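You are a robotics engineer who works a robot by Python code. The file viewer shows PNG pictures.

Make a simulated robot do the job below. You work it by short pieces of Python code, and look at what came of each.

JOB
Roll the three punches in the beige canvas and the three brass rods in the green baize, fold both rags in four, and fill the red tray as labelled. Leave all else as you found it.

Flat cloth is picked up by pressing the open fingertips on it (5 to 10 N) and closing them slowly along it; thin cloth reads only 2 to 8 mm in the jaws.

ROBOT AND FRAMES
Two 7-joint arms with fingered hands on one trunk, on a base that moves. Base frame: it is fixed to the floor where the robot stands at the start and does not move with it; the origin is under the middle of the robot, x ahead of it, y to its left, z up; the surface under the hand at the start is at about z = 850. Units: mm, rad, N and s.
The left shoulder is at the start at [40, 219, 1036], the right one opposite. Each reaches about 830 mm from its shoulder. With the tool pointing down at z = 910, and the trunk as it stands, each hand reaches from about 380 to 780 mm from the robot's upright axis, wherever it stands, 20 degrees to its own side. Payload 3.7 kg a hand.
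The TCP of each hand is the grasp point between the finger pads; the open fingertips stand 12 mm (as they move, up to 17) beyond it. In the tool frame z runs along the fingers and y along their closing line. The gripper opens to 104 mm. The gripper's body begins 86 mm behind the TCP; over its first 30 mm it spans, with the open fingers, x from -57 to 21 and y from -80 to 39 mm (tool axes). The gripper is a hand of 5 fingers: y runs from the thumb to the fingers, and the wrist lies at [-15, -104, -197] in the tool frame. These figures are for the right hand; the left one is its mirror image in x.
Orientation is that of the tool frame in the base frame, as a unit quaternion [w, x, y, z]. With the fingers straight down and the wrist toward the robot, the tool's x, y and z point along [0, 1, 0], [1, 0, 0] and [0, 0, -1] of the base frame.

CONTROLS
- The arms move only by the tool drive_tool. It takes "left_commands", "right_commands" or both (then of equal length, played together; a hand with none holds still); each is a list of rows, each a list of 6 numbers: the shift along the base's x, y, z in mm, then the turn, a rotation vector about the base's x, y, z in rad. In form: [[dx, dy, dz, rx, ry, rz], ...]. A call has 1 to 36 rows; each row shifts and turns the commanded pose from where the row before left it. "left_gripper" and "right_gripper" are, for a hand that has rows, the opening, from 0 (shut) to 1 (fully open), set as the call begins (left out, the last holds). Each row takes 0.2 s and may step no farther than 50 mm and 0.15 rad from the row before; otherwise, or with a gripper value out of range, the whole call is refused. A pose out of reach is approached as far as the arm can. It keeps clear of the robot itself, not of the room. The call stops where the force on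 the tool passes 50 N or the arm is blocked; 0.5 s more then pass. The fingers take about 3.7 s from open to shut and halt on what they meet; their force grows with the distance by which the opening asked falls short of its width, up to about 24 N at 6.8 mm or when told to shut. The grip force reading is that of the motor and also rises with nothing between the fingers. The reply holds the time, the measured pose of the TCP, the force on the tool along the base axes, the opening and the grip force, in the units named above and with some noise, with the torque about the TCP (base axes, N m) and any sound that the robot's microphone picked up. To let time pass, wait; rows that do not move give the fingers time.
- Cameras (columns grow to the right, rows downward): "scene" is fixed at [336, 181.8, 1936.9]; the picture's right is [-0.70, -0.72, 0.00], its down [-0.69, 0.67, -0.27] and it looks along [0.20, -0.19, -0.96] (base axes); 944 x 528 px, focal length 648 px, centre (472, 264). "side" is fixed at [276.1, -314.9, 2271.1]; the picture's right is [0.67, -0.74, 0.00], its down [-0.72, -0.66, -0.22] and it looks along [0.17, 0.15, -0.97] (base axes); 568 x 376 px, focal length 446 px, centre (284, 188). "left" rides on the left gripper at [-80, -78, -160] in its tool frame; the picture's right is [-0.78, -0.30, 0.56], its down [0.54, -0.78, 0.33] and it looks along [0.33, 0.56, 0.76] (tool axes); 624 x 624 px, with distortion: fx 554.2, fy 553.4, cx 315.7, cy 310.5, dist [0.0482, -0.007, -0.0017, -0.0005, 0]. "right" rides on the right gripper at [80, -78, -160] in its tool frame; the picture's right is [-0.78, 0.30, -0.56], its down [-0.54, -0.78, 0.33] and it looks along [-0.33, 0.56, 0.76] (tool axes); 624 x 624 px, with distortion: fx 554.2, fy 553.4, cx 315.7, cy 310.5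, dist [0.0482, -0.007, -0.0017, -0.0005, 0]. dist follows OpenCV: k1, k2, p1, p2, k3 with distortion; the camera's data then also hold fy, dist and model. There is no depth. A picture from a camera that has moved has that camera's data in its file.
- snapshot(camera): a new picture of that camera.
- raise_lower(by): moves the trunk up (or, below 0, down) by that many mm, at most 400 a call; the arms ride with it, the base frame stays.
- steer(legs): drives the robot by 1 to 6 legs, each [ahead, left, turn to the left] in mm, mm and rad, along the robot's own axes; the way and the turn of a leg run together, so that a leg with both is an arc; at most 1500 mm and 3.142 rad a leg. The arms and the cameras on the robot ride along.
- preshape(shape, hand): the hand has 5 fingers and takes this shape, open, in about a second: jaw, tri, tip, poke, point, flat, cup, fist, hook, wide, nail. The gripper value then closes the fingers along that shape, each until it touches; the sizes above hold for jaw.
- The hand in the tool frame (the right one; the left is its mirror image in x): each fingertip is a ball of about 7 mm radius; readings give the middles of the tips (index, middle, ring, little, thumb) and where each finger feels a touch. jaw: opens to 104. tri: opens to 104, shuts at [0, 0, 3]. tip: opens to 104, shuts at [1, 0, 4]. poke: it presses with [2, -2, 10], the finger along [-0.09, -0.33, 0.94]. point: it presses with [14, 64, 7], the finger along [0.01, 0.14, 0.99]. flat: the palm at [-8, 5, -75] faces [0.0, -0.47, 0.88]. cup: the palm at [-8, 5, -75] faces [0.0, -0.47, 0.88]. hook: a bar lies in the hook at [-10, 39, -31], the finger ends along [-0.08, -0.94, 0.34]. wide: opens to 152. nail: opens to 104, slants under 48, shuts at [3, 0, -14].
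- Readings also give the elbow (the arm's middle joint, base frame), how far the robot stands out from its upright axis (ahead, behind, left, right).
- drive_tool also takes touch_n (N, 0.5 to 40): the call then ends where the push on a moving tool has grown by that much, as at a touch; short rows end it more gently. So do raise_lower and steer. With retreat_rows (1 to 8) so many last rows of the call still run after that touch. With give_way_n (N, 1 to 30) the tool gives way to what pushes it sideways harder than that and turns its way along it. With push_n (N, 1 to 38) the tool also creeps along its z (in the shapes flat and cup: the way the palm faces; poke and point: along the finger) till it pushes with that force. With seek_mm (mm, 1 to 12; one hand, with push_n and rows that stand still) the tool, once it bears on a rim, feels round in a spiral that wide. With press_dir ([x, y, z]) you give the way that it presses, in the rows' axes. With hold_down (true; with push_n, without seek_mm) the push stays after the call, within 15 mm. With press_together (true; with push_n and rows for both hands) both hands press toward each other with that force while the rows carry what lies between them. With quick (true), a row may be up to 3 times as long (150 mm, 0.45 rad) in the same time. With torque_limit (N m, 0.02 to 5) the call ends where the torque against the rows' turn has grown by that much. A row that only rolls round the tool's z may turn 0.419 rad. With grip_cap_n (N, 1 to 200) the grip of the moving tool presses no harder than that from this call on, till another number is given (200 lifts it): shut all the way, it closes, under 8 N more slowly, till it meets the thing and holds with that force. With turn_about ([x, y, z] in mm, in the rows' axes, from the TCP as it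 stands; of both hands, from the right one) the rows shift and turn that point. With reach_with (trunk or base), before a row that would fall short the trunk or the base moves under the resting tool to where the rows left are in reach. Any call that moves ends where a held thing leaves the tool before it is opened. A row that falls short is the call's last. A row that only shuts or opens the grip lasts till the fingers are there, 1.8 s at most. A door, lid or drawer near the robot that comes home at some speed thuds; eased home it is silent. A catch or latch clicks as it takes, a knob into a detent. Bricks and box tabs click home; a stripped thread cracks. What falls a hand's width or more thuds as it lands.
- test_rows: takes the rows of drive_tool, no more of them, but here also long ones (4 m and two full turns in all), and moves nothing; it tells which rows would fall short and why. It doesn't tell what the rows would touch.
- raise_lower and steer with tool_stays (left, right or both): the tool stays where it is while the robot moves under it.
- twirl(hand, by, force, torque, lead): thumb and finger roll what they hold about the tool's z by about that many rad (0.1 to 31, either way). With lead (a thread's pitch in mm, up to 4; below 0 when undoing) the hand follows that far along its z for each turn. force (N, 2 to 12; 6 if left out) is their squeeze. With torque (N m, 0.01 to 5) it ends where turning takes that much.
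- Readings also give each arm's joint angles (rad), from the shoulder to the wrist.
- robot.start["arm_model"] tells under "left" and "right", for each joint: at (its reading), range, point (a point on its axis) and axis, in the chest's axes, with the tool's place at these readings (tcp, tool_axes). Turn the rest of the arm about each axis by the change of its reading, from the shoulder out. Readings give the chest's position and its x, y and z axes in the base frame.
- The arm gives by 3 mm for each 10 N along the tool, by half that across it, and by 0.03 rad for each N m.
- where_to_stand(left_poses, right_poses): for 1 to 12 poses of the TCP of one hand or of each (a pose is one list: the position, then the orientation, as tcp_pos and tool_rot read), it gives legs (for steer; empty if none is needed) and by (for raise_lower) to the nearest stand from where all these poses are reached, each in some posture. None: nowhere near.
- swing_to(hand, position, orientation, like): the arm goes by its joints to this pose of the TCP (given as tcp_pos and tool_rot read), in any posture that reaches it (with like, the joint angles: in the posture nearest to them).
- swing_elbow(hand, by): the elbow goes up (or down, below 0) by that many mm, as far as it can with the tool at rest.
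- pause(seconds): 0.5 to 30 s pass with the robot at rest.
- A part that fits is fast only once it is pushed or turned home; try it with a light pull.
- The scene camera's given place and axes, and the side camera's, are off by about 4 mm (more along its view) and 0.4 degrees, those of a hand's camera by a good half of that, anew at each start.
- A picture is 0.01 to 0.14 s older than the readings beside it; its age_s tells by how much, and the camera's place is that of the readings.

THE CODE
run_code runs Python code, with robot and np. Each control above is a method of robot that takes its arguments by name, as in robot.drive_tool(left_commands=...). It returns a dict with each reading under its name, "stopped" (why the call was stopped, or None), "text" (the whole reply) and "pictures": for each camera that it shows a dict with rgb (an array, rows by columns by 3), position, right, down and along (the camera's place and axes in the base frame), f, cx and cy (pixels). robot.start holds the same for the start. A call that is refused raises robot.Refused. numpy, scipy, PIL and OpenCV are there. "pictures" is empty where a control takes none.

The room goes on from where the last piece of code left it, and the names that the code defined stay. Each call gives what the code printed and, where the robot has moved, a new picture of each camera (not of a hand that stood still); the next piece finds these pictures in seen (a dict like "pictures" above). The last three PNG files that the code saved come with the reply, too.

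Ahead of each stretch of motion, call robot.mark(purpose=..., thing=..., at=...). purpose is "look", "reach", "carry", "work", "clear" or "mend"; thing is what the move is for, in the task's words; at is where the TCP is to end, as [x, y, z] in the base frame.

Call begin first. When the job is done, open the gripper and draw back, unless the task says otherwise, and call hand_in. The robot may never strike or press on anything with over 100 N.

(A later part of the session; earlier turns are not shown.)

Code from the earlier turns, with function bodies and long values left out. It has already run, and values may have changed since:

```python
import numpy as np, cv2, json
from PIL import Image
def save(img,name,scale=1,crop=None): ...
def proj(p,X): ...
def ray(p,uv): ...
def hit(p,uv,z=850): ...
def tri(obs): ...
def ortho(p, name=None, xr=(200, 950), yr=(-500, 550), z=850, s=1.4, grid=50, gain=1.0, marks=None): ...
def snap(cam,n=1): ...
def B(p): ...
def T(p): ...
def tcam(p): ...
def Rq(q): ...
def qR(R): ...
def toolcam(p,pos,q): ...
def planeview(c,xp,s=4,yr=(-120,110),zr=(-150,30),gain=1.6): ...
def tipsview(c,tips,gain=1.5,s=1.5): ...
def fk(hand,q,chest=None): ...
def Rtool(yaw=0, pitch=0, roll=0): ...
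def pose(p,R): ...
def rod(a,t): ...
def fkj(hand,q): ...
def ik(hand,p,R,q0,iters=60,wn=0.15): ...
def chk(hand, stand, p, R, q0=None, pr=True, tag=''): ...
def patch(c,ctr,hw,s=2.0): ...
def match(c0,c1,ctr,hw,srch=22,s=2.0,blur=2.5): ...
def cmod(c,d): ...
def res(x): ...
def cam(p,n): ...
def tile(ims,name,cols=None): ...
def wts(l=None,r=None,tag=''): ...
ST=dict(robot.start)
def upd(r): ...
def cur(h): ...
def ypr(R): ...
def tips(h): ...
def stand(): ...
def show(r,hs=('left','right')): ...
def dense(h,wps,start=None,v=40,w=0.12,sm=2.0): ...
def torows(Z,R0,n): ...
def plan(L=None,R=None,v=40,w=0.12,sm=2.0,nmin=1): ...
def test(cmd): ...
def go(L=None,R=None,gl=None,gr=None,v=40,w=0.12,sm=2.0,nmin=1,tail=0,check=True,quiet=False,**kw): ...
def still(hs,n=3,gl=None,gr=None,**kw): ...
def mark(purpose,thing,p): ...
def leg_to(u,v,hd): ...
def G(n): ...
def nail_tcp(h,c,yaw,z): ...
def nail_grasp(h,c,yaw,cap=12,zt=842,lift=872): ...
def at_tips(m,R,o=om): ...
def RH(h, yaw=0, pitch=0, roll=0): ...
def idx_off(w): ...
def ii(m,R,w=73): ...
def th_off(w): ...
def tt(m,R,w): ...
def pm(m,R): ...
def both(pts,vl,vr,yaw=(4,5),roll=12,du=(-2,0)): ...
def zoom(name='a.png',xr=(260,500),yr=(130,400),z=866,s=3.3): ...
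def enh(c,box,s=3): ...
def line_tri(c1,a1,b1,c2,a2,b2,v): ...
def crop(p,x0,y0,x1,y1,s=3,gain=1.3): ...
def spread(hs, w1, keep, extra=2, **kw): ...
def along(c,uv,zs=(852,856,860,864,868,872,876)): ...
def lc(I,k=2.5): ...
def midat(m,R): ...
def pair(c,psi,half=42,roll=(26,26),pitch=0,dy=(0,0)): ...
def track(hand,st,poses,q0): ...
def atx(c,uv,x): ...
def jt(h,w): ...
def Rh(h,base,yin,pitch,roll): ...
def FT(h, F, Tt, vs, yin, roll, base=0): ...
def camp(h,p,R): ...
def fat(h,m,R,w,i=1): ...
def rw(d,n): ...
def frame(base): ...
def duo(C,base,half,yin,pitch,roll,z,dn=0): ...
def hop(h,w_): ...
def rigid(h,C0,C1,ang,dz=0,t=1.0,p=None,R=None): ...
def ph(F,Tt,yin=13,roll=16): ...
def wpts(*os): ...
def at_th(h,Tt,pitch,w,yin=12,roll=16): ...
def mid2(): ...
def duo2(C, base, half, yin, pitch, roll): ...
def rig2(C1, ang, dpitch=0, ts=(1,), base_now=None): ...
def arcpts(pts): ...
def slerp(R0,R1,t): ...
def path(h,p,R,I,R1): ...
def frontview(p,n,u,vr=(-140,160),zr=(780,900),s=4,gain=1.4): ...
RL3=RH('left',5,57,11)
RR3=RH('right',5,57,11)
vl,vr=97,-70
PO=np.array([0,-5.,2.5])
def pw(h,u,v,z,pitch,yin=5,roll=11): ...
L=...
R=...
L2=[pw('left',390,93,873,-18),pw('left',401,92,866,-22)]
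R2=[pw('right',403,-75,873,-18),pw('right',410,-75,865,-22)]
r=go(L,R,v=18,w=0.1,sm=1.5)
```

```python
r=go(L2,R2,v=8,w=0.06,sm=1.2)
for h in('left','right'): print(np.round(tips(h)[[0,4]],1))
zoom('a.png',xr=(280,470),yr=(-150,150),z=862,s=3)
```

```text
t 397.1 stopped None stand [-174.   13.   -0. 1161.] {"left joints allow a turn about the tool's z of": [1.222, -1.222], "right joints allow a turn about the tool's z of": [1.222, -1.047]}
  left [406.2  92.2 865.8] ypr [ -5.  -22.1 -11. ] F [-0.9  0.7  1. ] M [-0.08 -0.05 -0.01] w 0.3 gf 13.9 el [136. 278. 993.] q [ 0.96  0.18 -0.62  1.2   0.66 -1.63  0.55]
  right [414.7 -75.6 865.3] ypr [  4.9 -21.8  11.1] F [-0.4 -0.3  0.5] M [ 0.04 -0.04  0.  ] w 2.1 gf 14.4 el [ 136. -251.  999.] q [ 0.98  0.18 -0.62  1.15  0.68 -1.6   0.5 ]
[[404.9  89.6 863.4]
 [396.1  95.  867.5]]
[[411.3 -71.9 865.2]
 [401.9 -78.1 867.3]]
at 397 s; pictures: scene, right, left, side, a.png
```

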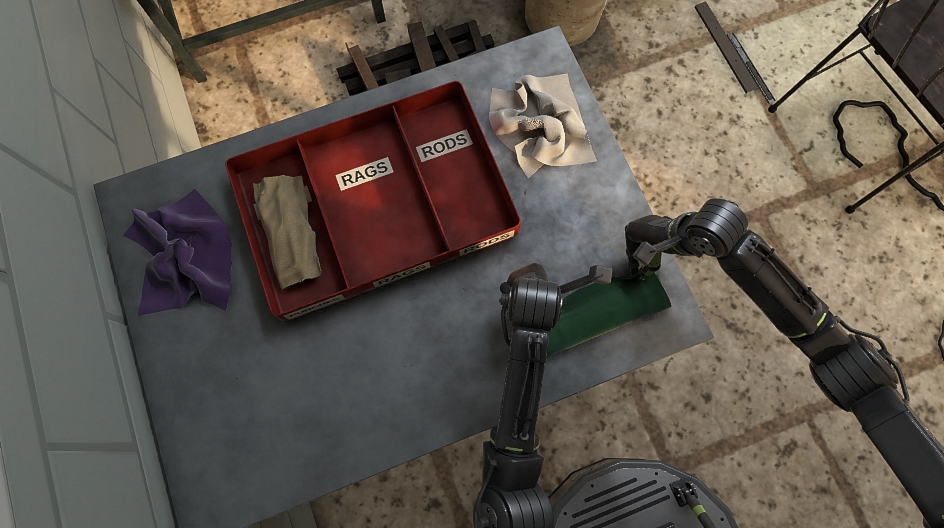

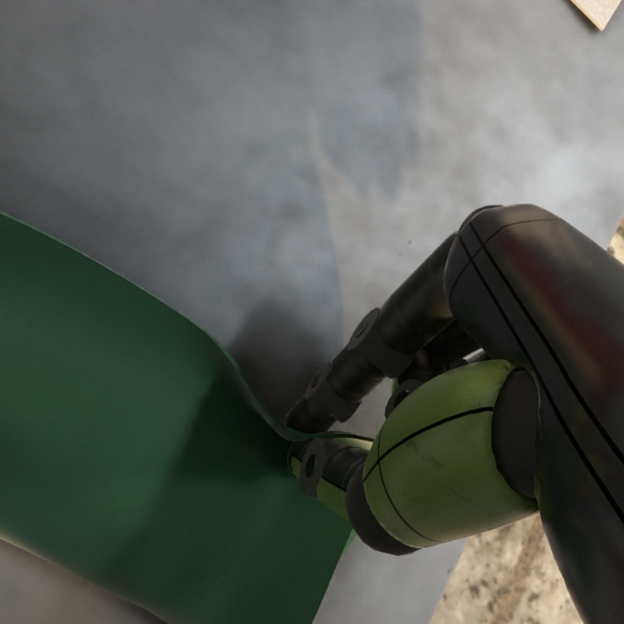

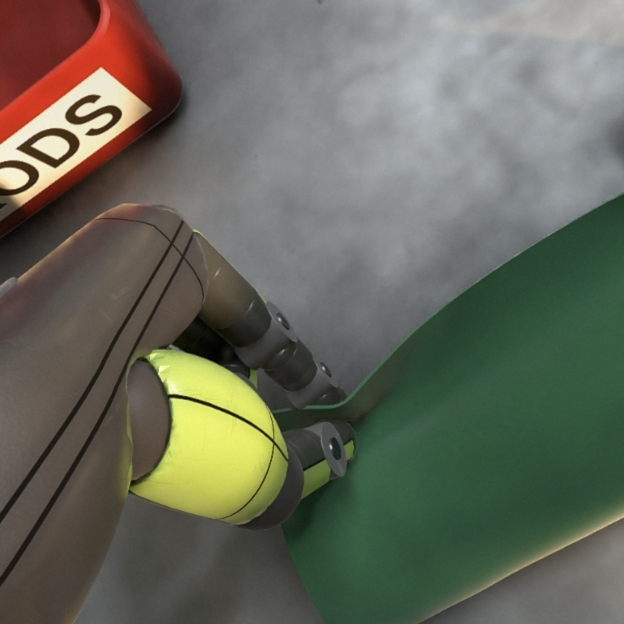

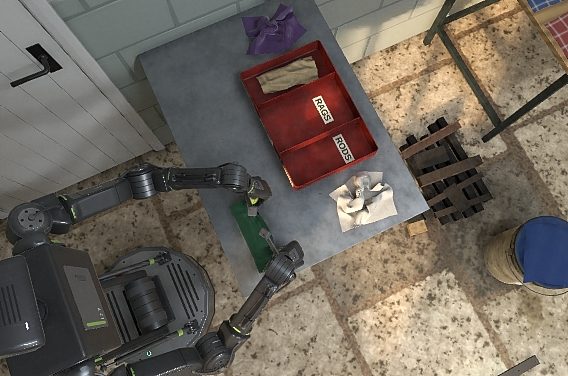

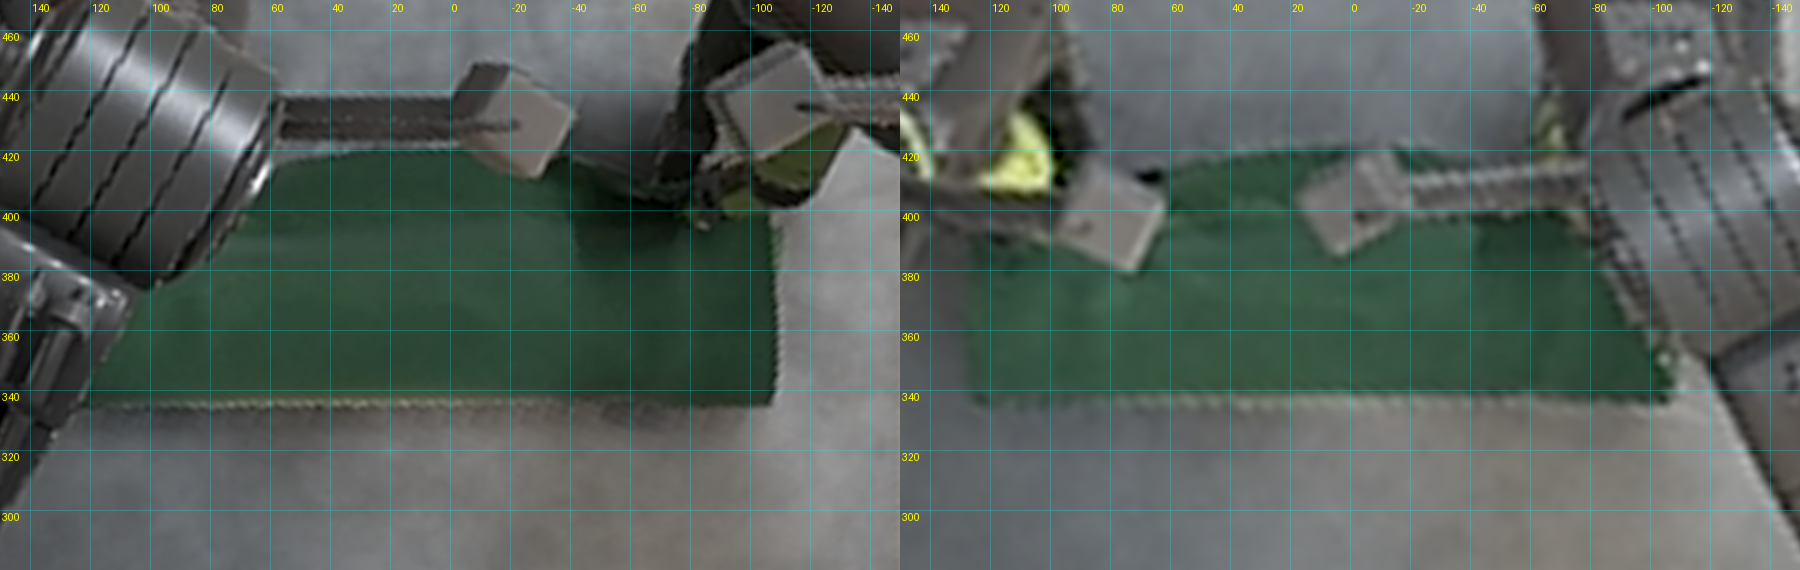

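```python
for k,v in ST.items():
    if 'stand' in k or 'ahead' in k or 'out' in k: print(k,v)
print(list(ST.keys()))
def setdown_poses(C,pitches=(13,)):
    o={'left':[],'right':[]}
    for z,p in((965,10),(919,13),(868,13)):
        d=duo2([C[0],C[1],z],-90,43,12,p,17)
        o['left'].append(d[0]); o['right'].append(d[1])
    return o
P_=setdown_poses([700,138])
print(np.round(P_['left'][2][0]),np.round(P_['right'][2][0]))
qLs=np.array([1.06,0.46,-0.69,0.77,1.69,-1.35,-0.94]); qRs=np.array([1.19,-0.18,-1.54,1.27,0.28,-1.69,2.06])
for hd in(-25,-35,-43,-50):
  for u in(140,170,200):
    row=[]
    for v in(340,370,400,423):
        st=(u,v,hd,1159); a=track('left',st,P_['left'],qLs); b=track('right',st,P_['right'],qRs)
        row.append('e%2.0f/%2.0f m%.2f/%.2f'%(max(x[0] for x in a),max(x[0] for x in b),min(x[1] for x in a),min(x[1] for x in b)))
    print(hd,u,row)
```

```text
stands out [660.0, 340.0, 340.0, 340.0]
left joints allow a turn about the tool's z of [1.222, -1.222]
right joints allow a turn about the tool's z of [1.222, -1.047]
['stopped', 'text', 't', 'left_tcp_pos', 'left_tool_rot', 'left_force', 'left_moment', 'left_grip_width', 'left_grasp_force', 'left_shape', 'left_fingertips', 'left_joint angles', 'left_elbow', 'right_tcp_pos', 'right_tool_rot', 'right_force', 'right_moment', 'right_grip_width', 'right_grasp_force', 'right_shape', 'right_fingertips', 'right_joint angles', 'right_elbow', 'trunk travel left (down, up)', 'robot x, y, heading', 'stands out', 'chest position', 'chest axes', 'pictures', 'arm_model', "left joints allow a turn about the tool's z of", "right joints allow a turn about the tool's z of", 'right_touch', 'stopped in row 9 (right hand)', 'left_mean force', 'right_mean force', 'stopped in row 5 (right hand)', 'stopped in row 4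 (right hand)', 'stopped in row 6 (left hand)', 'stopped in row 6 (right hand)', 'left_touch', 'stopped in row 11 (left hand)', 'stopped in row 15 (left hand)', 'stopped in row 7 (left hand)', 'stopped in row 4 (left hand)', 'stopped in row 5 (left hand)']
[740. 140. 868.] [657. 138. 868.]
-25 140 ['e19/ 0 m0.28/0.22', 'e31/ 0 m0.28/0.23', 'e44/ 0 m0.27/0.24', 'e55/ 0 m0.27/0.25']
-25 170 ['e 0/ 0 m0.40/0.19', 'e 6/ 0 m0.23/0.20', 'e20/ 0 m0.02/0.22', 'e31/ 0 m0.02/0.24']
-25 200 ['e 0/ 0 m0.56/0.15', 'e 0/ 0 m0.56/0.17', 'e 0/ 0 m0.34/0.18', 'e 9/ 0 m0.21/0.20']
-35 140 ['e 0/ 0 m0.49/0.08', 'e 0/ 0 m0.34/0.16', 'e10/ 0 m0.13/0.22', 'e20/ 0 m0.27/0.27']
-35 170 ['e 0/ 0 m0.55/0.15', 'e 0/ 0 m0.55/0.22', 'e 0/ 0 m0.56/0.26', 'e 0/ 0 m0.36/0.27']
-35 200 ['e 0/ 0 m0.59/0.17', 'e 0/ 0 m0.60/0.20', 'e 0/ 0 m0.61/0.23', 'e 0/ 0 m0.61/0.25']
-43 140 ['e 0/75 m0.53/0.02', 'e 0/34 m0.53/0.02', 'e 0/ 0 m0.54/0.03', 'e 0/ 0 m0.43/0.08']
-43 170 ['e 0/15 m0.57/0.02', 'e 0/ 0 m0.58/0.07', 'e 0/ 0 m0.59/0.13', 'e 0/ 0 m0.59/0.18']
-43 200 ['e 0/ 0 m0.62/0.06', 'e 0/ 0 m0.63/0.13', 'e 0/ 0 m0.63/0.21', 'e 0/ 0 m0.64/0.26']
-50 140 ['e 0/158 m0.55/0.02', 'e 0/127 m0.56/0.02', 'e 0/97 m0.56/0.02', 'e 0/74 m0.57/0.02']
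-50 170 ['e 0/99 m0.60/0.02', 'e 0/63 m0.61/0.02', 'e 0/25 m0.61/0.02', 'e 0/ 0 m0.62/0.03']
-50 200 ['e 0/45 m0.65/0.02', 'e 0/ 5 m0.66/0.02', 'e 0/ 0 m0.66/0.08', 'e 0/ 0 m0.66/0.12']
at 397 s; pictures: none, as the robot has not moved
```

```python
pl,Rl=cur('left'); pr_,Rr=cur('right')
mark('clear','green baize',[365,17,905])
d=duo([363,16],0,41,13,2,16,908)
L=[(pl+[7,0,0],Rl,3.5),(pl+[16,0,2],Rl,5),(pl+[18,0,22],Rl,14),(d[0][0],d[0][1])]
R=[(pr_+[7,0,0],Rr,3.5),(pr_+[16,0,2],Rr,5),(pr_+[18,0,22],Rr,14),(d[1][0],d[1][1])]
r=go(L,R,gl=70/104,gr=70/104,v=24,w=0.12,sm=1.3)
for h in('left','right'): r=upd(robot.preshape(shape='jaw',hand=h))
PL_=snap('left',2); PR_=snap('right',2)
tile([ortho(cam(p,n),None,xr=(300,450),yr=(-130,150),z=860,s=3,grid=10,gain=1.4) for p,n in((PL_,'left'),(PR_,'right'),(snap('scene',2),'scene'),(snap('side',2),'side'))],'a.png',2)
```

```text
t 399.8 stopped None stand [-174.   13.   -0. 1161.] {"left joints allow a turn about the tool's z of": [2.443, -2.793], "right joints allow a turn about the tool's z of": [2.618, -2.269]}
  left [360.5  59.4 908.7] ypr [-12.8   2.  -15.8] F [-0.1  0.6 -0.2] M [-0.04 -0.04 -0.01] w 70.7 gf 0.0 el [ 80. 318. 938.] q [ 0.7   0.3  -0.58  1.8   0.57 -1.46  0.61]
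  right [363.2 -25.3 908.4] ypr [12.8  1.7 16. ] F [-0.3 -0.  -0.2] M [ 0.01 -0.06  0.01] w 70.3 gf 0.1 el [  81. -283.  940.] q [ 0.72  0.29 -0.59  1.77  0.58 -1.45  0.61]
at 402 s; pictures: scene, right, left, side, a.png
```

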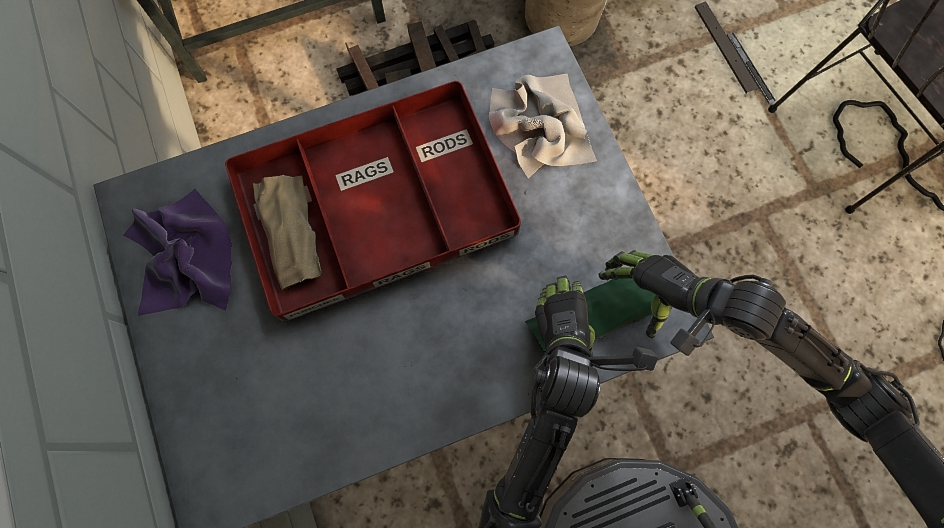

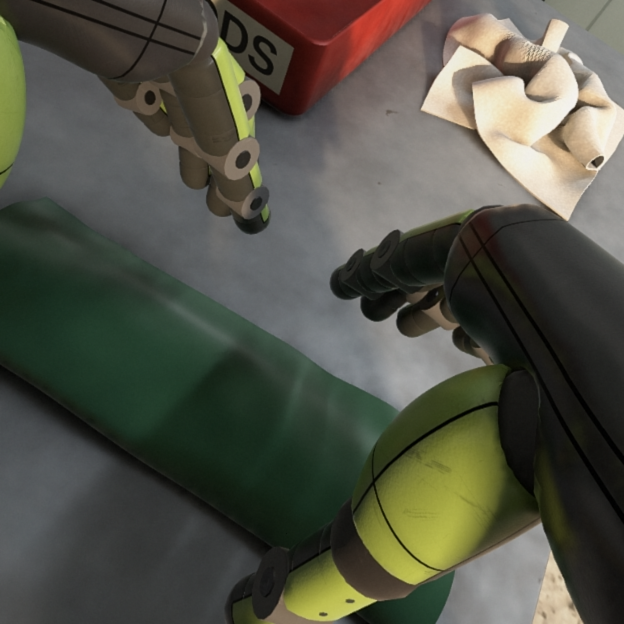

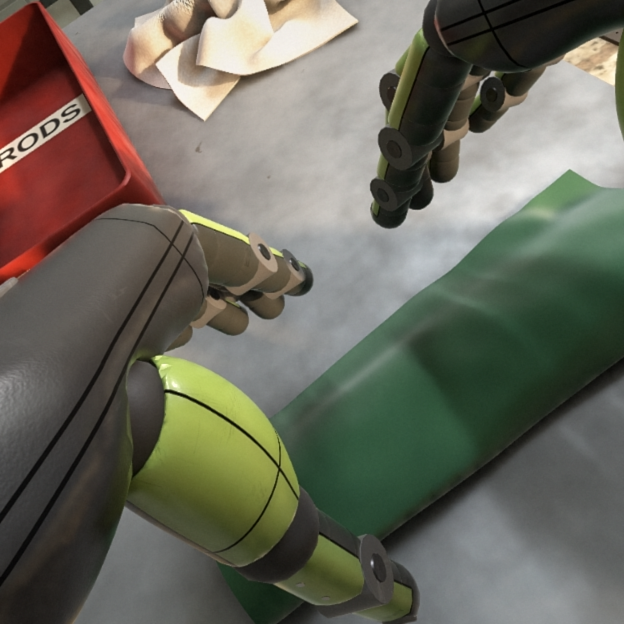

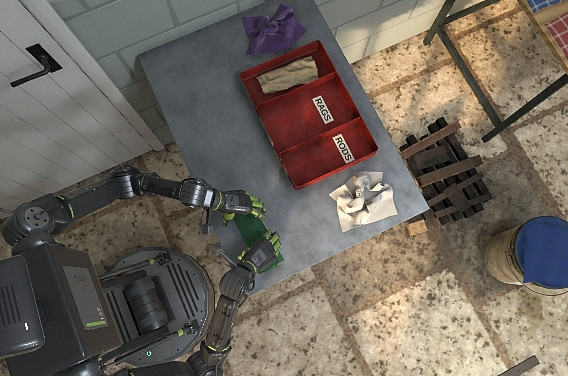

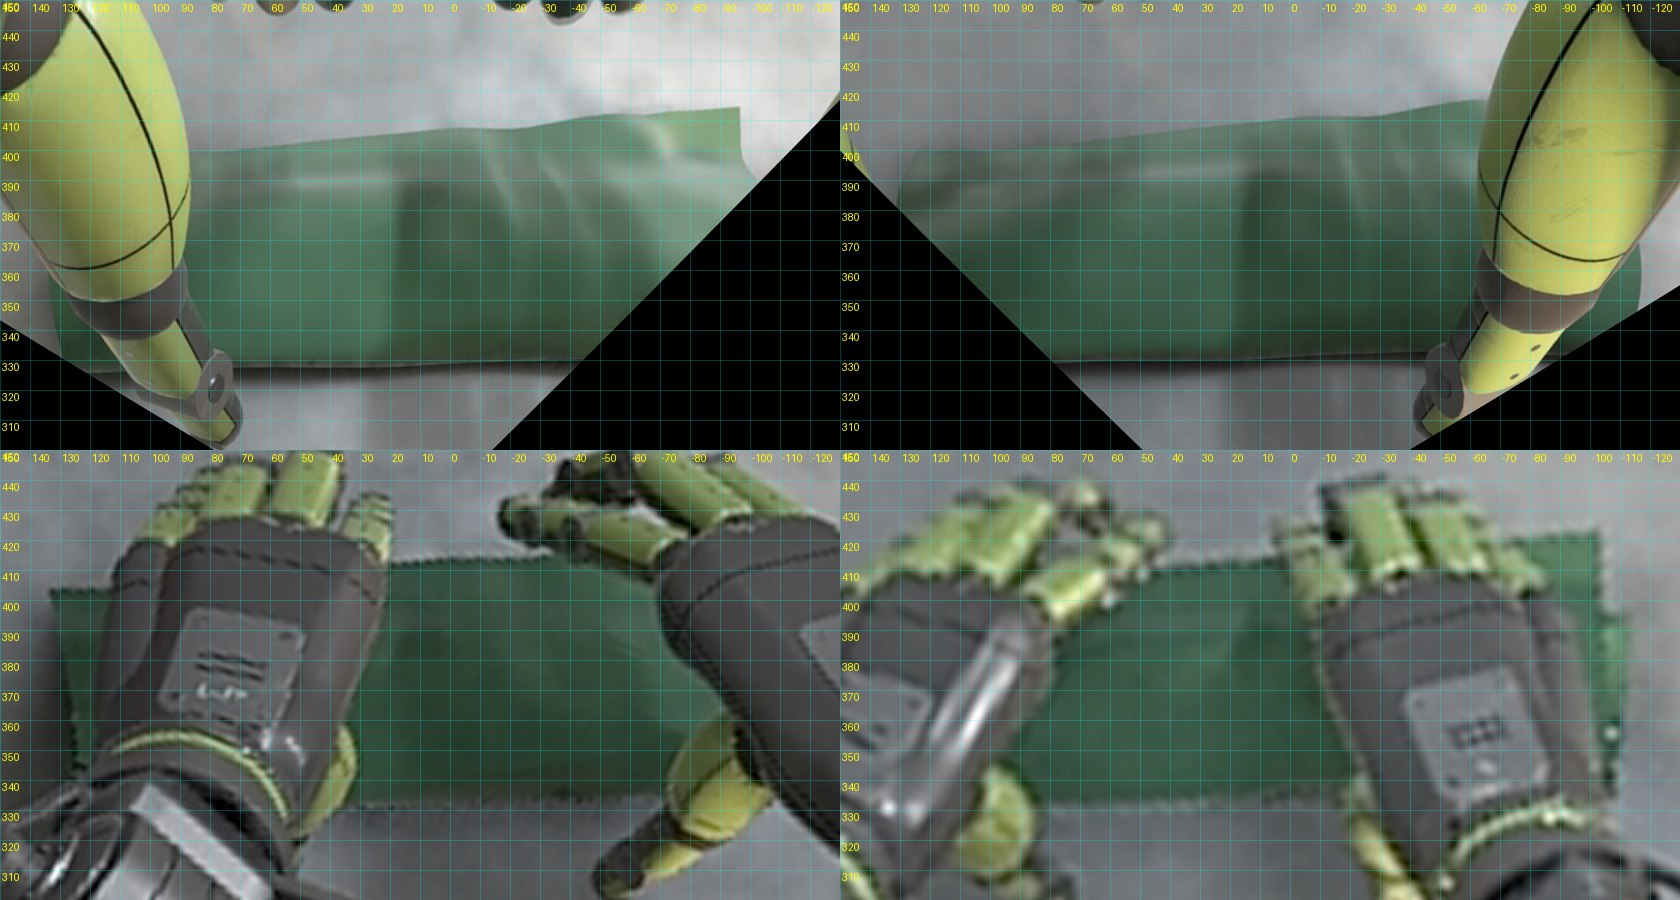

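```python
d1=duo([361,16],0,41,13,2,16,888); d2=duo([360.5,16],0,41,13,2,16,867)
mark('reach','baize roll with rods',[360,17,867])
r=go(L=[(d1[0][0],d1[0][1],3.5),(d2[0][0],d2[0][1],7)],R=[(d1[1][0],d1[1][1],3.5),(d2[1][0],d2[1][1],7)],gl=63/104,gr=63/104,sm=1.2)
for h in('left','right'): print(np.round(tips(h),1))
```

```text
t 405.2 stopped None stand [-174.   13.   -0. 1161.] {"left joints allow a turn about the tool's z of": [2.443, -1.222], "right joints allow a turn about the tool's z of": [1.222, -2.269]}
  left [357.3  59.4 867.1] ypr [-12.9   2.3 -16. ] F [-0.4  0.4  0.1] M [-0.02 -0.04  0.01] w 64.0 gf 0.0 el [ 60. 321. 922.] q [ 0.61  0.31 -0.6   1.78  0.53 -1.35  0.59]
  right [359.8 -25.1 867.5] ypr [12.9  2.2 16.2] F [-0.4 -0.7  0.3] M [ 0.07 -0.03  0.03] w 64.0 gf 0.0 el [  60. -287.  924.] q [ 0.63  0.3  -0.61  1.75  0.54 -1.35  0.58]
[[393.9  44.1 866.5]
 [397.8  60.4 862.6]
 [403.2  75.7 861.1]
 [407.4  93.2 868.4]
 [319.3  67.9 862.6]]
[[396.7 -10.2 866.9]
 [400.6 -25.7 862.9]
 [403.5 -41.6 861.7]
 [409.4 -59.2 868.8]
 [321.8 -32.3 862.9]]
at 405 s; pictures: scene, right, left, side
```

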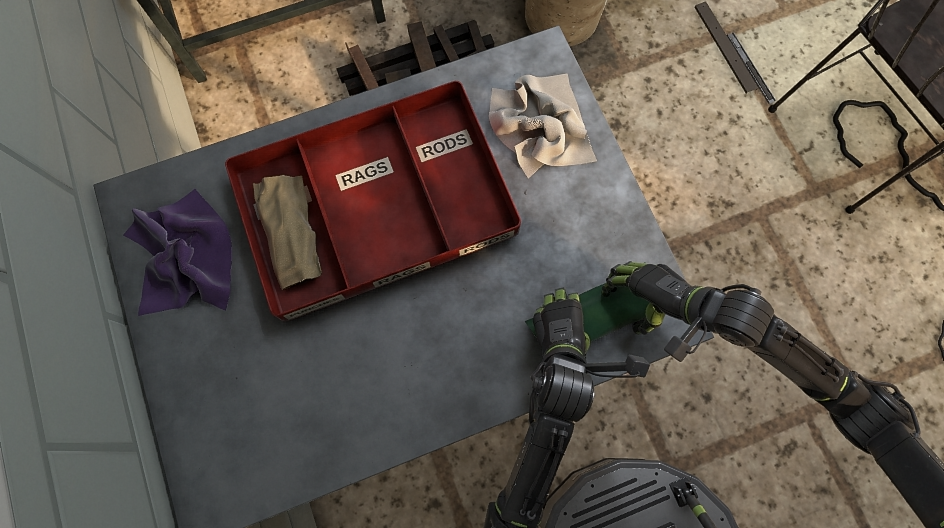

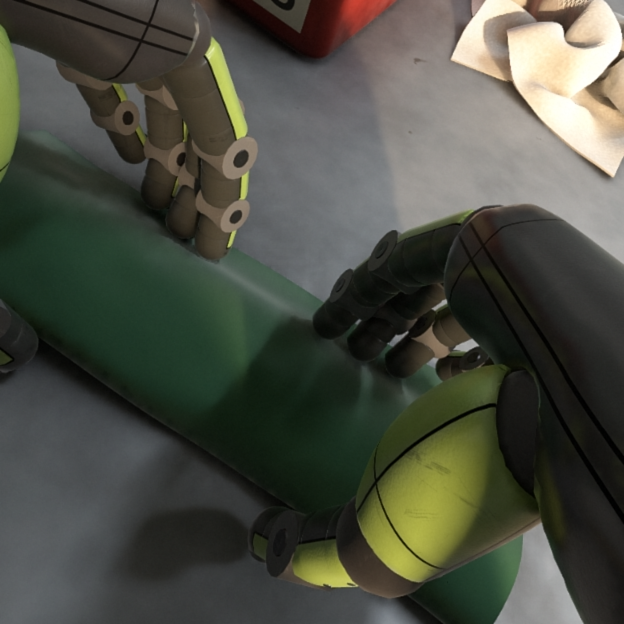

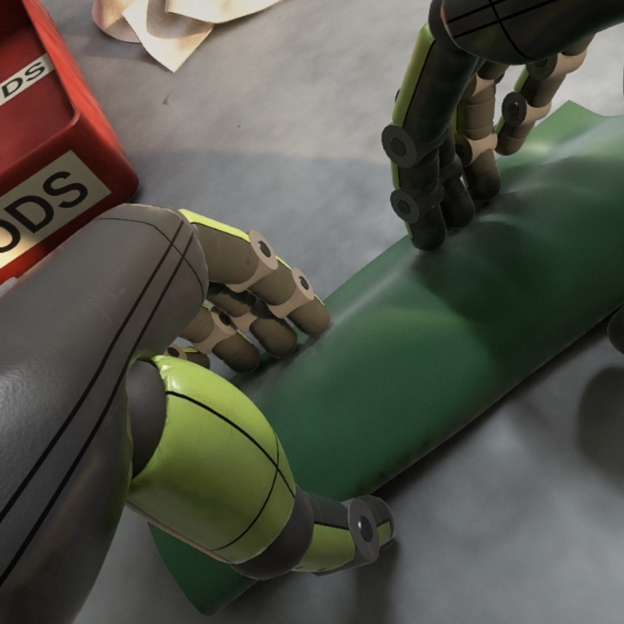

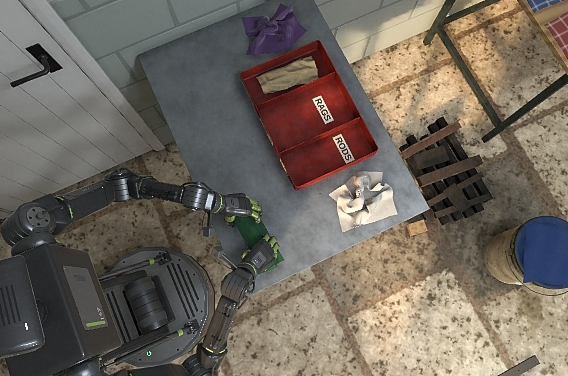

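```python
VS={'left':59.5,'right':-25.}
o1=ph((55,861.3),(-14,861.3))
for h in o1: print(h,np.round(o1[h][0],1),round(o1[h][2],1),round(o1[h][3],1)); print(np.round(o1[h][4],1))
pl,Rl=cur('left'); pr_,Rr=cur('right')
mark('work','baize roll with rods',(o1['left'][0]+o1['right'][0])/2)
L=[(pl+[-1,0,-1.3],Rl,1.2),(o1['left'][0]+[12,0,0],o1['left'][1],10),(o1['left'][0],o1['left'][1],5)]
R=[(pr_+[-1,0,-1.6],Rr,1.3),(o1['right'][0]+[12,0,0],o1['right'][1],10),(o1['right'][0],o1['right'][1],5)]
r=go(L,R,gl=54/104,gr=54/104,grip_cap_n=8,sm=1.5)
for h in('left','right'): print(np.round(tips(h),1))
PL_=snap('left',2); PR_=snap('right',2)
tile([ortho(cam(p,n),None,xr=(220,370),yr=(-130,150),z=858,s=3,grid=10,gain=1.4) for p,n in((PL_,'left'),(PR_,'right'),(snap('scene',2),'scene'),(snap('side',2),'side'))],'a.png',2)
```

```text
left [281.3  59.5 865.9] 53.4 3.3
[[312.7  45.2 865.6]
 [316.5  60.7 861.3]
 [321.6  77.8 860.2]
 [325.   95.7 871.2]
 [247.5  66.5 861.3]]
right [283.8 -25.  865.9] 53.4 3.3
[[315.2 -10.7 865.6]
 [319.  -26.2 861.3]
 [324.1 -43.3 860.2]
 [327.5 -61.2 871.2]
 [250.  -32.  861.3]]
t 408.4 stopped None stand [-174.   13.   -0. 1160.] {"left joints allow a turn about the tool's z of": [3.84, -0.873], "right joints allow a turn about the tool's z of": [0.873, -3.665]}
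  left [281.   58.8 867.2] ypr [-13.    2.9 -16.3] F [1.4 0.5 3.2] M [-0.04 -0.1   0.02] w 45.5 gf 0.3 el [ 16. 341. 899.] q [ 0.45  0.38 -0.61  2.08  0.45 -1.44  0.7 ]
  right [284.4 -25.2 865.6] ypr [13.2  3.2 15.7] F [ 0.9 -0.3  1. ] M [0.04 0.02 0.04] w 53.9 gf 0.1 el [  19. -311.  903.] q [ 0.48  0.38 -0.65  2.06  0.46 -1.42  0.71]
[[311.   44.3 867.4]
 [312.5  60.9 861.5]
 [311.8  78.7 859.8]
 [316.7  96.5 868.3]
 [251.   64.6 862.5]]
[[316.1 -11.4 865.2]
 [319.6 -27.2 860.8]
 [323.5 -42.6 860.1]
 [330.6 -58.7 868. ]
 [250.3 -33.  860.3]]
at 408 s; pictures: scene, right, left, side, a.png
```

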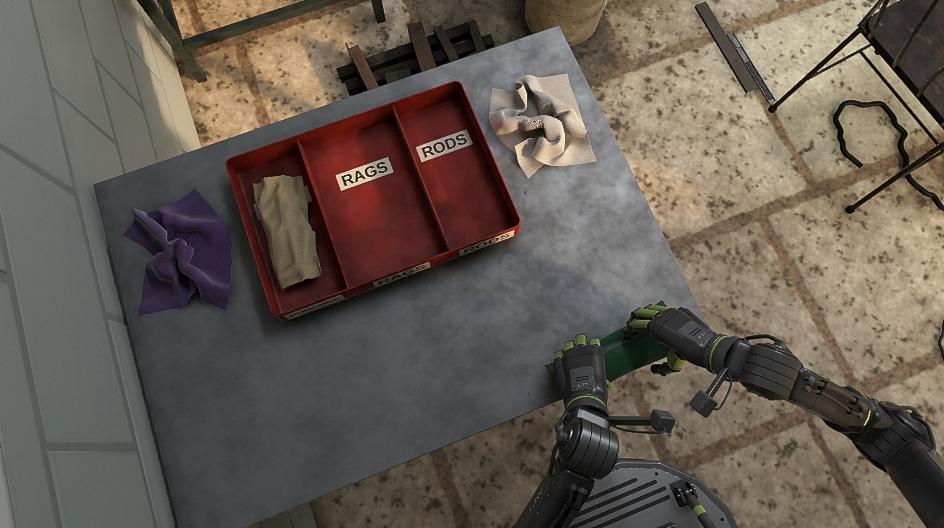

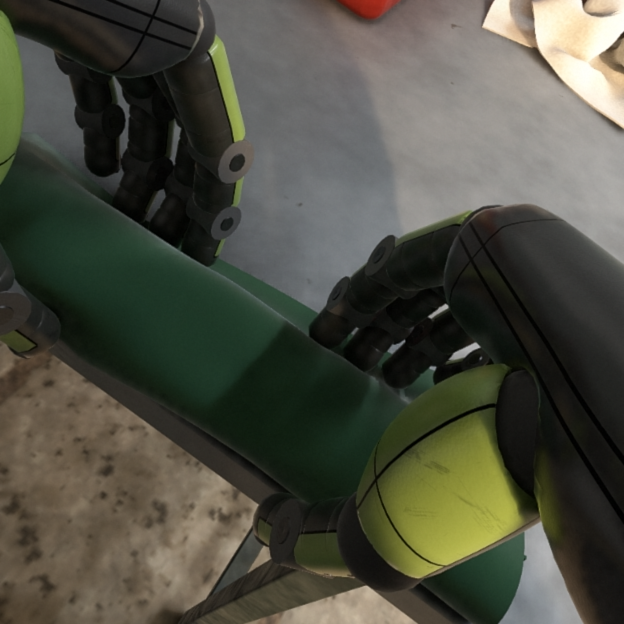

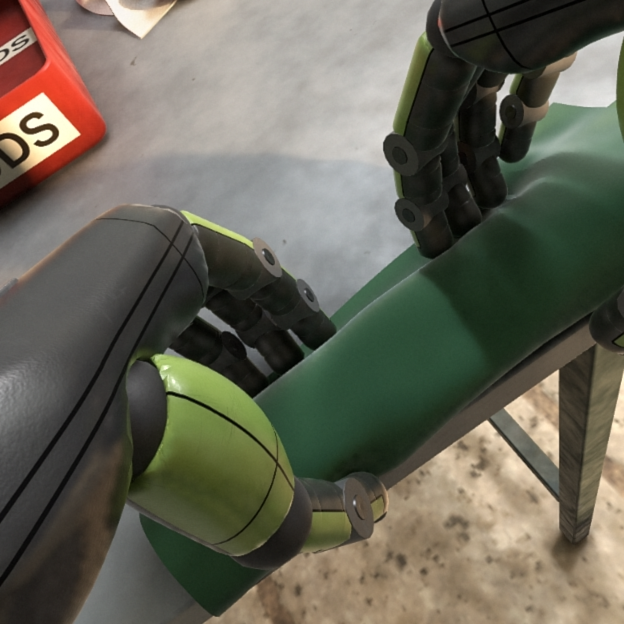

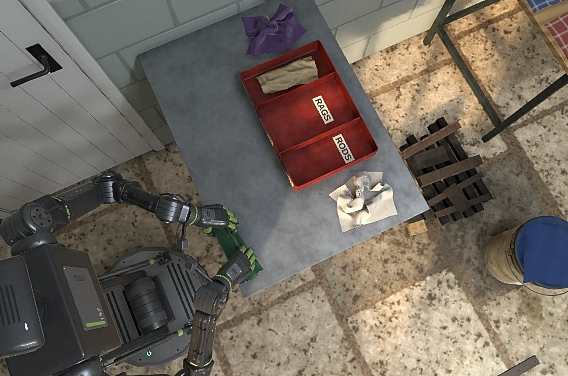

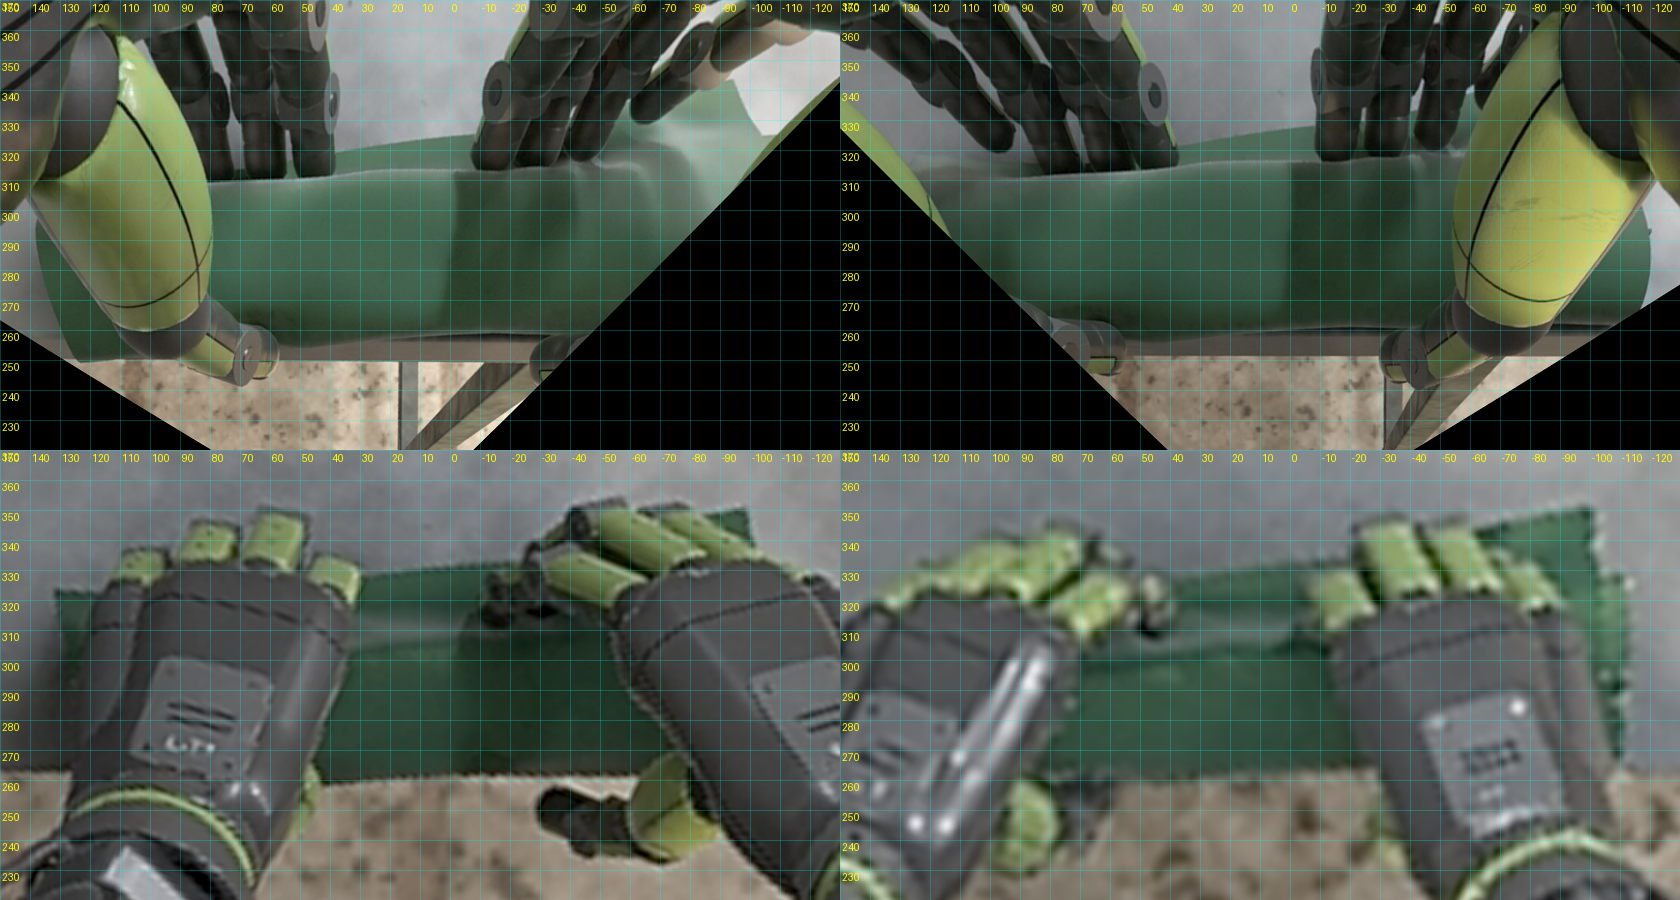

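```python
oa=ph((51.5,861.6),(-17,860)); ob=ph((51.5,861.3),(-16.5,847)); oc=ph((51.5,861.2),(-12,833))
for o in(oa,ob,oc): print([round(o[h][2],1) for h in o],[round(o[h][3],1) for h in o],np.round(o['left'][4][:,[0,2]],1).tolist())
W_=wpts(oa,ob,oc)
W_['L']=[(p+[0,0,1.5],R) for p,R in W_['L']]
mark('reach','baize roll with rods',(oc['left'][0]+oc['right'][0])/2)
r=go(**W_,gl=54/104,gr=54/104,v=6,w=0.06,sm=1.2)
for h in('left','right'): print(np.round(tips(h),1))
```

```text
[np.float64(52.9), np.float64(52.9)] [np.float64(4.7), np.float64(4.7)] [[309.1, 865.9], [313.0, 861.6], [318.1, 860.5], [321.3, 871.4], [244.5, 860.0]]
[np.float64(53.9), np.float64(53.9)] [np.float64(15.2), np.float64(15.2)] [[308.3, 865.5], [313.0, 861.3], [318.3, 860.4], [319.5, 871.1], [245.0, 847.0]]
[np.float64(53.8), np.float64(53.8)] [np.float64(27.4), np.float64(27.4)] [[307.5, 865.1], [313.0, 861.2], [318.4, 860.6], [317.6, 870.4], [249.5, 833.0]]
t 410.5 stopped stopped in row 9 (left hand): the held thing left the tool; the commanded pose is now the measured one stand [-174.   13.   -0. 1160.] {"left joints allow a turn about the tool's z of": [0.873, -0.873], "right joints allow a turn about the tool's z of": [0.873, -0.873], 'stopped in row 9 (left hand)': 'the held thing left the tool; the commanded pose is now the measured one'}
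  left [277.6  60.  851.5] ypr [-13.2  27.6 -15.6] F [-0.6 -0.4 -0.7] M [-0.02 -0.17  0.13] w 52.1 gf 0.0 el [-76. 366. 876.] q [ 0.13  0.46 -0.62  2.17  0.04 -0.87  0.71]
  right [279.9 -24.8 852.1] ypr [13.2 27.2 16.2] F [0.6 0.  1.3] M [0.01 0.   0.04] w 54.2 gf 0.1 el [ -73. -332.  877.] q [ 0.16  0.46 -0.64  2.15  0.07 -0.87  0.71]
[[306.5  46.5 865.9]
 [311.   62.  860.9]
 [318.5  77.2 861.5]
 [316.9  95.7 867.6]
 [248.4  65.8 832.6]]
[[308.8 -11.5 865.6]
 [314.2 -26.9 861.4]
 [318.4 -42.3 860.7]
 [322.2 -59.1 869.2]
 [250.9 -31.3 833. ]]
at 411 s; pictures: scene, right, left, side
```

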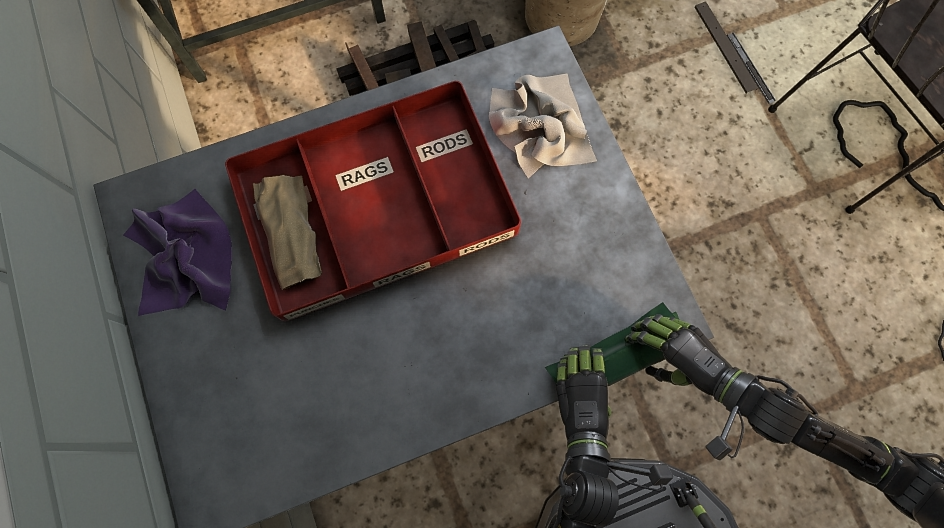

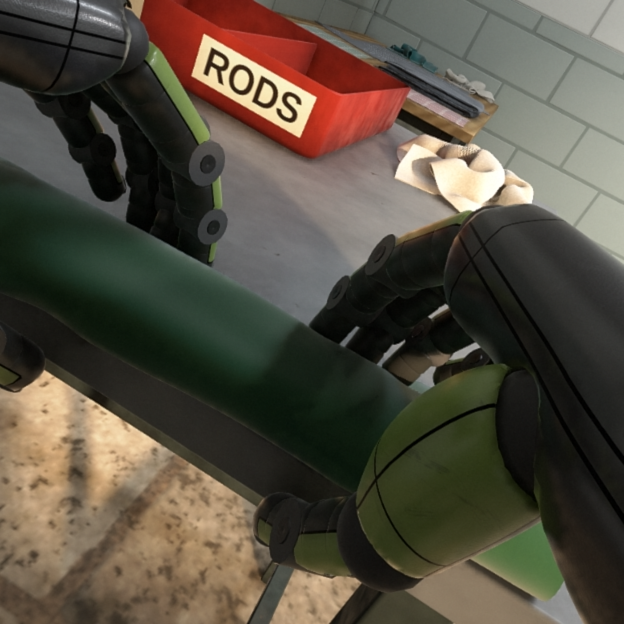

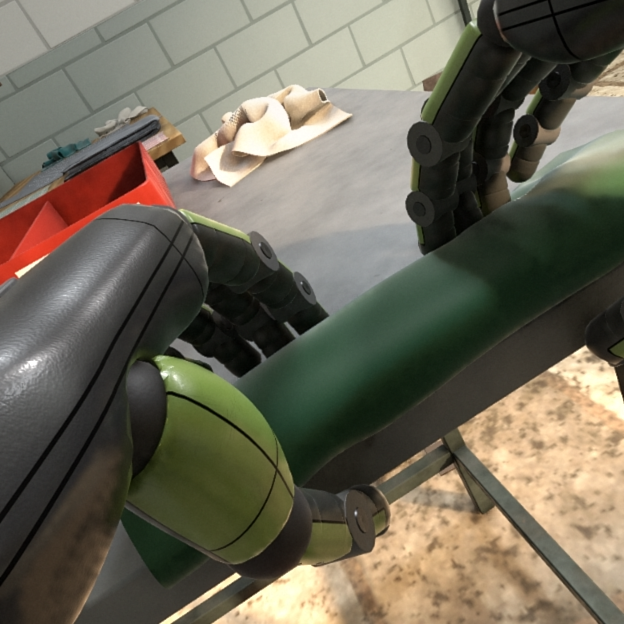

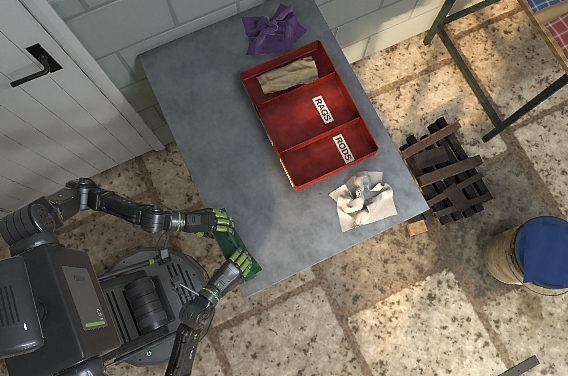

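```python
od=ph((31.5,861.2),(-9.5,834)); print([round(od[h][2],1) for h in od],[round(od[h][3],1) for h in od])
mark('reach','baize roll with rods',(od['left'][0]+od['right'][0])/2)
r=go(**wpts(od),gl=33/104,gr=33/104,grip_cap_n=20,v=3.2,w=0.04,sm=1.0,nmin=4,tail=1)
for h in('left','right'): print(np.round(tips(h),1))
```

```text
[np.float64(33.1), np.float64(33.1)] [np.float64(39.0), np.float64(39.0)]
t 412.6 stopped None stand [-174.   13.   -0. 1160.] {'left_touch': [None, None, None, None, [2.4, -17.3, 5.2]], 'right_touch': [None, None, None, None, [-2.6, -18.0, 5.6]], "left joints allow a turn about the tool's z of": [5.411, -0.698], "right joints allow a turn about the tool's z of": [0.698, -5.411]}
  left [268.8  59.5 852.4] ypr [-12.6  39.  -16.1] F [ 0.2 -1.5 -0.2] M [-0.09 -0.25  0.19] w 32.9 gf 2.5 el [-126.  357.  867.] q [-0.04  0.43 -0.57  2.15 -0.18 -0.58  0.74]
  right [270.3 -24.9 851.9] ypr [13.  39.3 16.1] F [-1.3  0.1  1.6] M [ 0.01 -0.03  0.03] w 33.9 gf 4.8 el [-125. -323.  867.] q [-0.03  0.42 -0.58  2.13 -0.17 -0.56  0.73]
[[288.8  47.9 866.9]
 [292.9  63.7 861.7]
 [295.5  80.1 860.1]
 [295.1  99.8 864.7]
 [252.8  60.9 837.2]]
[[289.3 -14.3 865.8]
 [293.5 -29.6 862.7]
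 [295.6 -45.6 857.3]
 [296.  -65.1 864. ]
 [253.3 -26.8 834.7]]
at 413 s; pictures: scene, right, left, side
```

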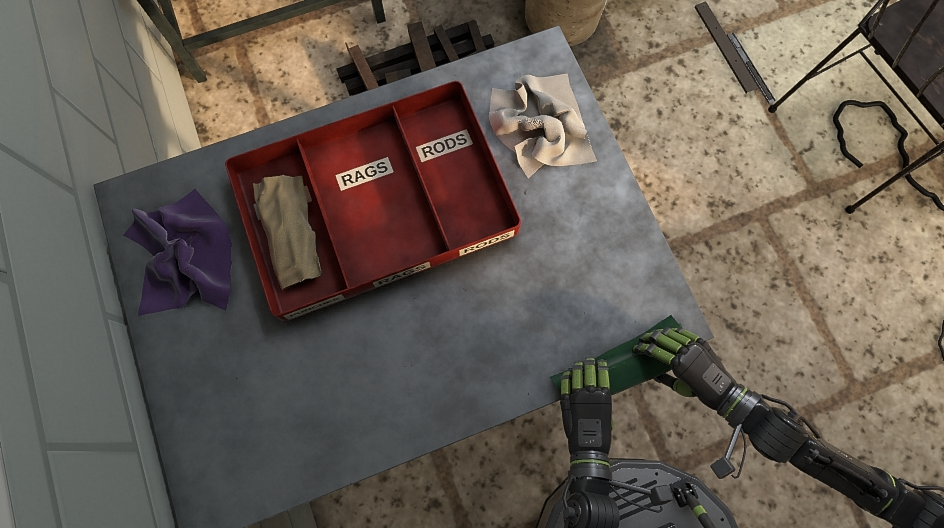

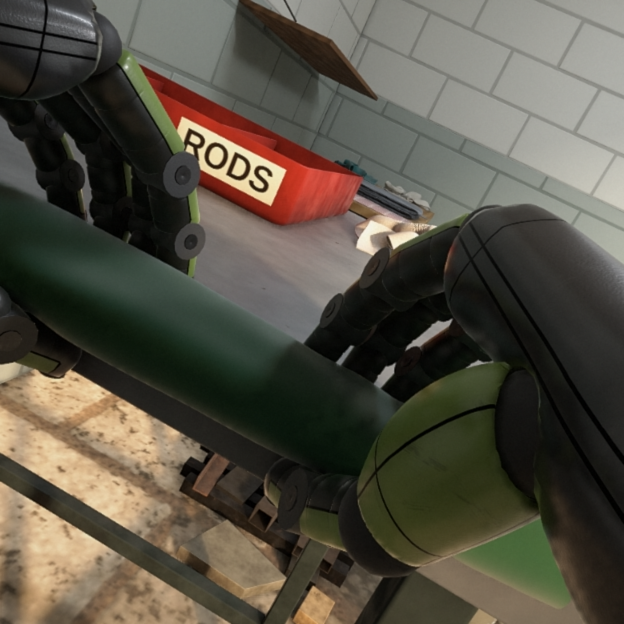

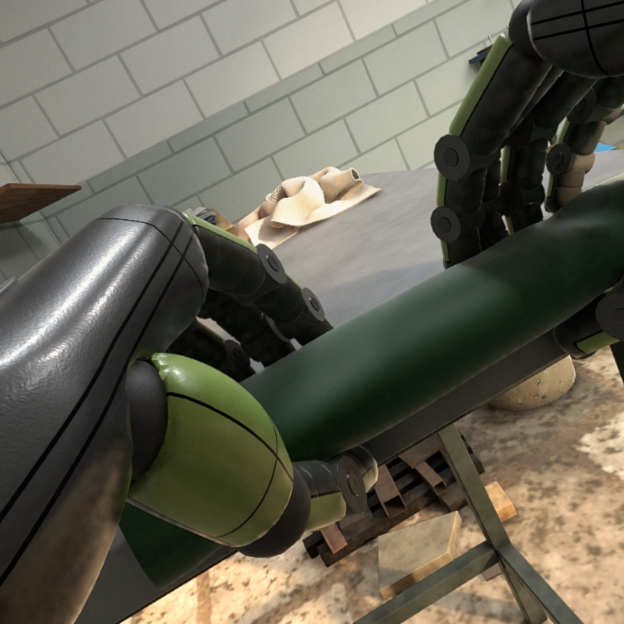

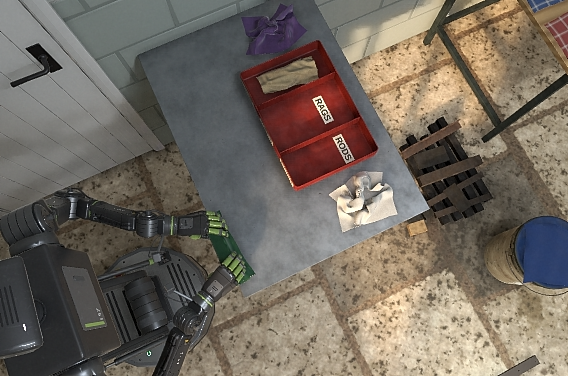

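```python
UE={'left':260.5,'right':262.}
seq=[((-11,839),47,16),((-13,843),52,8),((-22,848),52,6)]
L=[at_th('left',*s_)+(-2.5,) for s_ in seq]; R=[at_th('right',*s_)+(-2.5,) for s_ in seq]
r=go(L,R,gl=0,gr=0,grip_cap_n=20,sm=1.0,tail=2)
for h in('left','right'): print(np.round(tips(h),1))
```

```text
t 415.4 stopped None stand [-174.   13.   -0. 1160.] {'left_mean force': [-1.5, -2.74, -6.11], 'left_touch': [None, None, None, None, [0.0, -6.9, 2.0]], 'right_mean force': [0.25, 1.51, -3.33], 'right_touch': [None, None, None, None, [0.2, -7.6, 3.1]], "left joints allow a turn about the tool's z of": [2.269, -0.524], "right joints allow a turn about the tool's z of": [0.524, -2.269]}
  left [243.8  60.1 856.7] ypr [-12.6  51.9 -15.6] F [-0.  -2.1 -5.9] M [-0.18 -0.39  0.26] w 14.7 gf 19.9 el [-200.  319.  862.] q [-0.29  0.29 -0.44  2.12 -0.43 -0.19  0.72]
  right [246.7 -24.2 857. ] ypr [12.3 51.9 15.7] F [-0.7  0.8 -3.5] M [-0.01 -0.03  0.05] w 15.0 gf 19.5 el [-197. -281.  860.] q [-0.27  0.28 -0.46  2.11 -0.42 -0.2   0.71]
[[253.8  50.9 867. ]
 [256.9  66.8 864. ]
 [263.2  82.6 862.5]
 [260.4 102.4 865.6]
 [236.5  60.4 844.8]]
[[255.9 -15.4 866.6]
 [261.2 -30.9 863.4]
 [264.8 -47.7 860.3]
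 [262.9 -66.  866.6]
 [238.5 -24.1 844.2]]
at 415 s; pictures: scene, right, left, side
```

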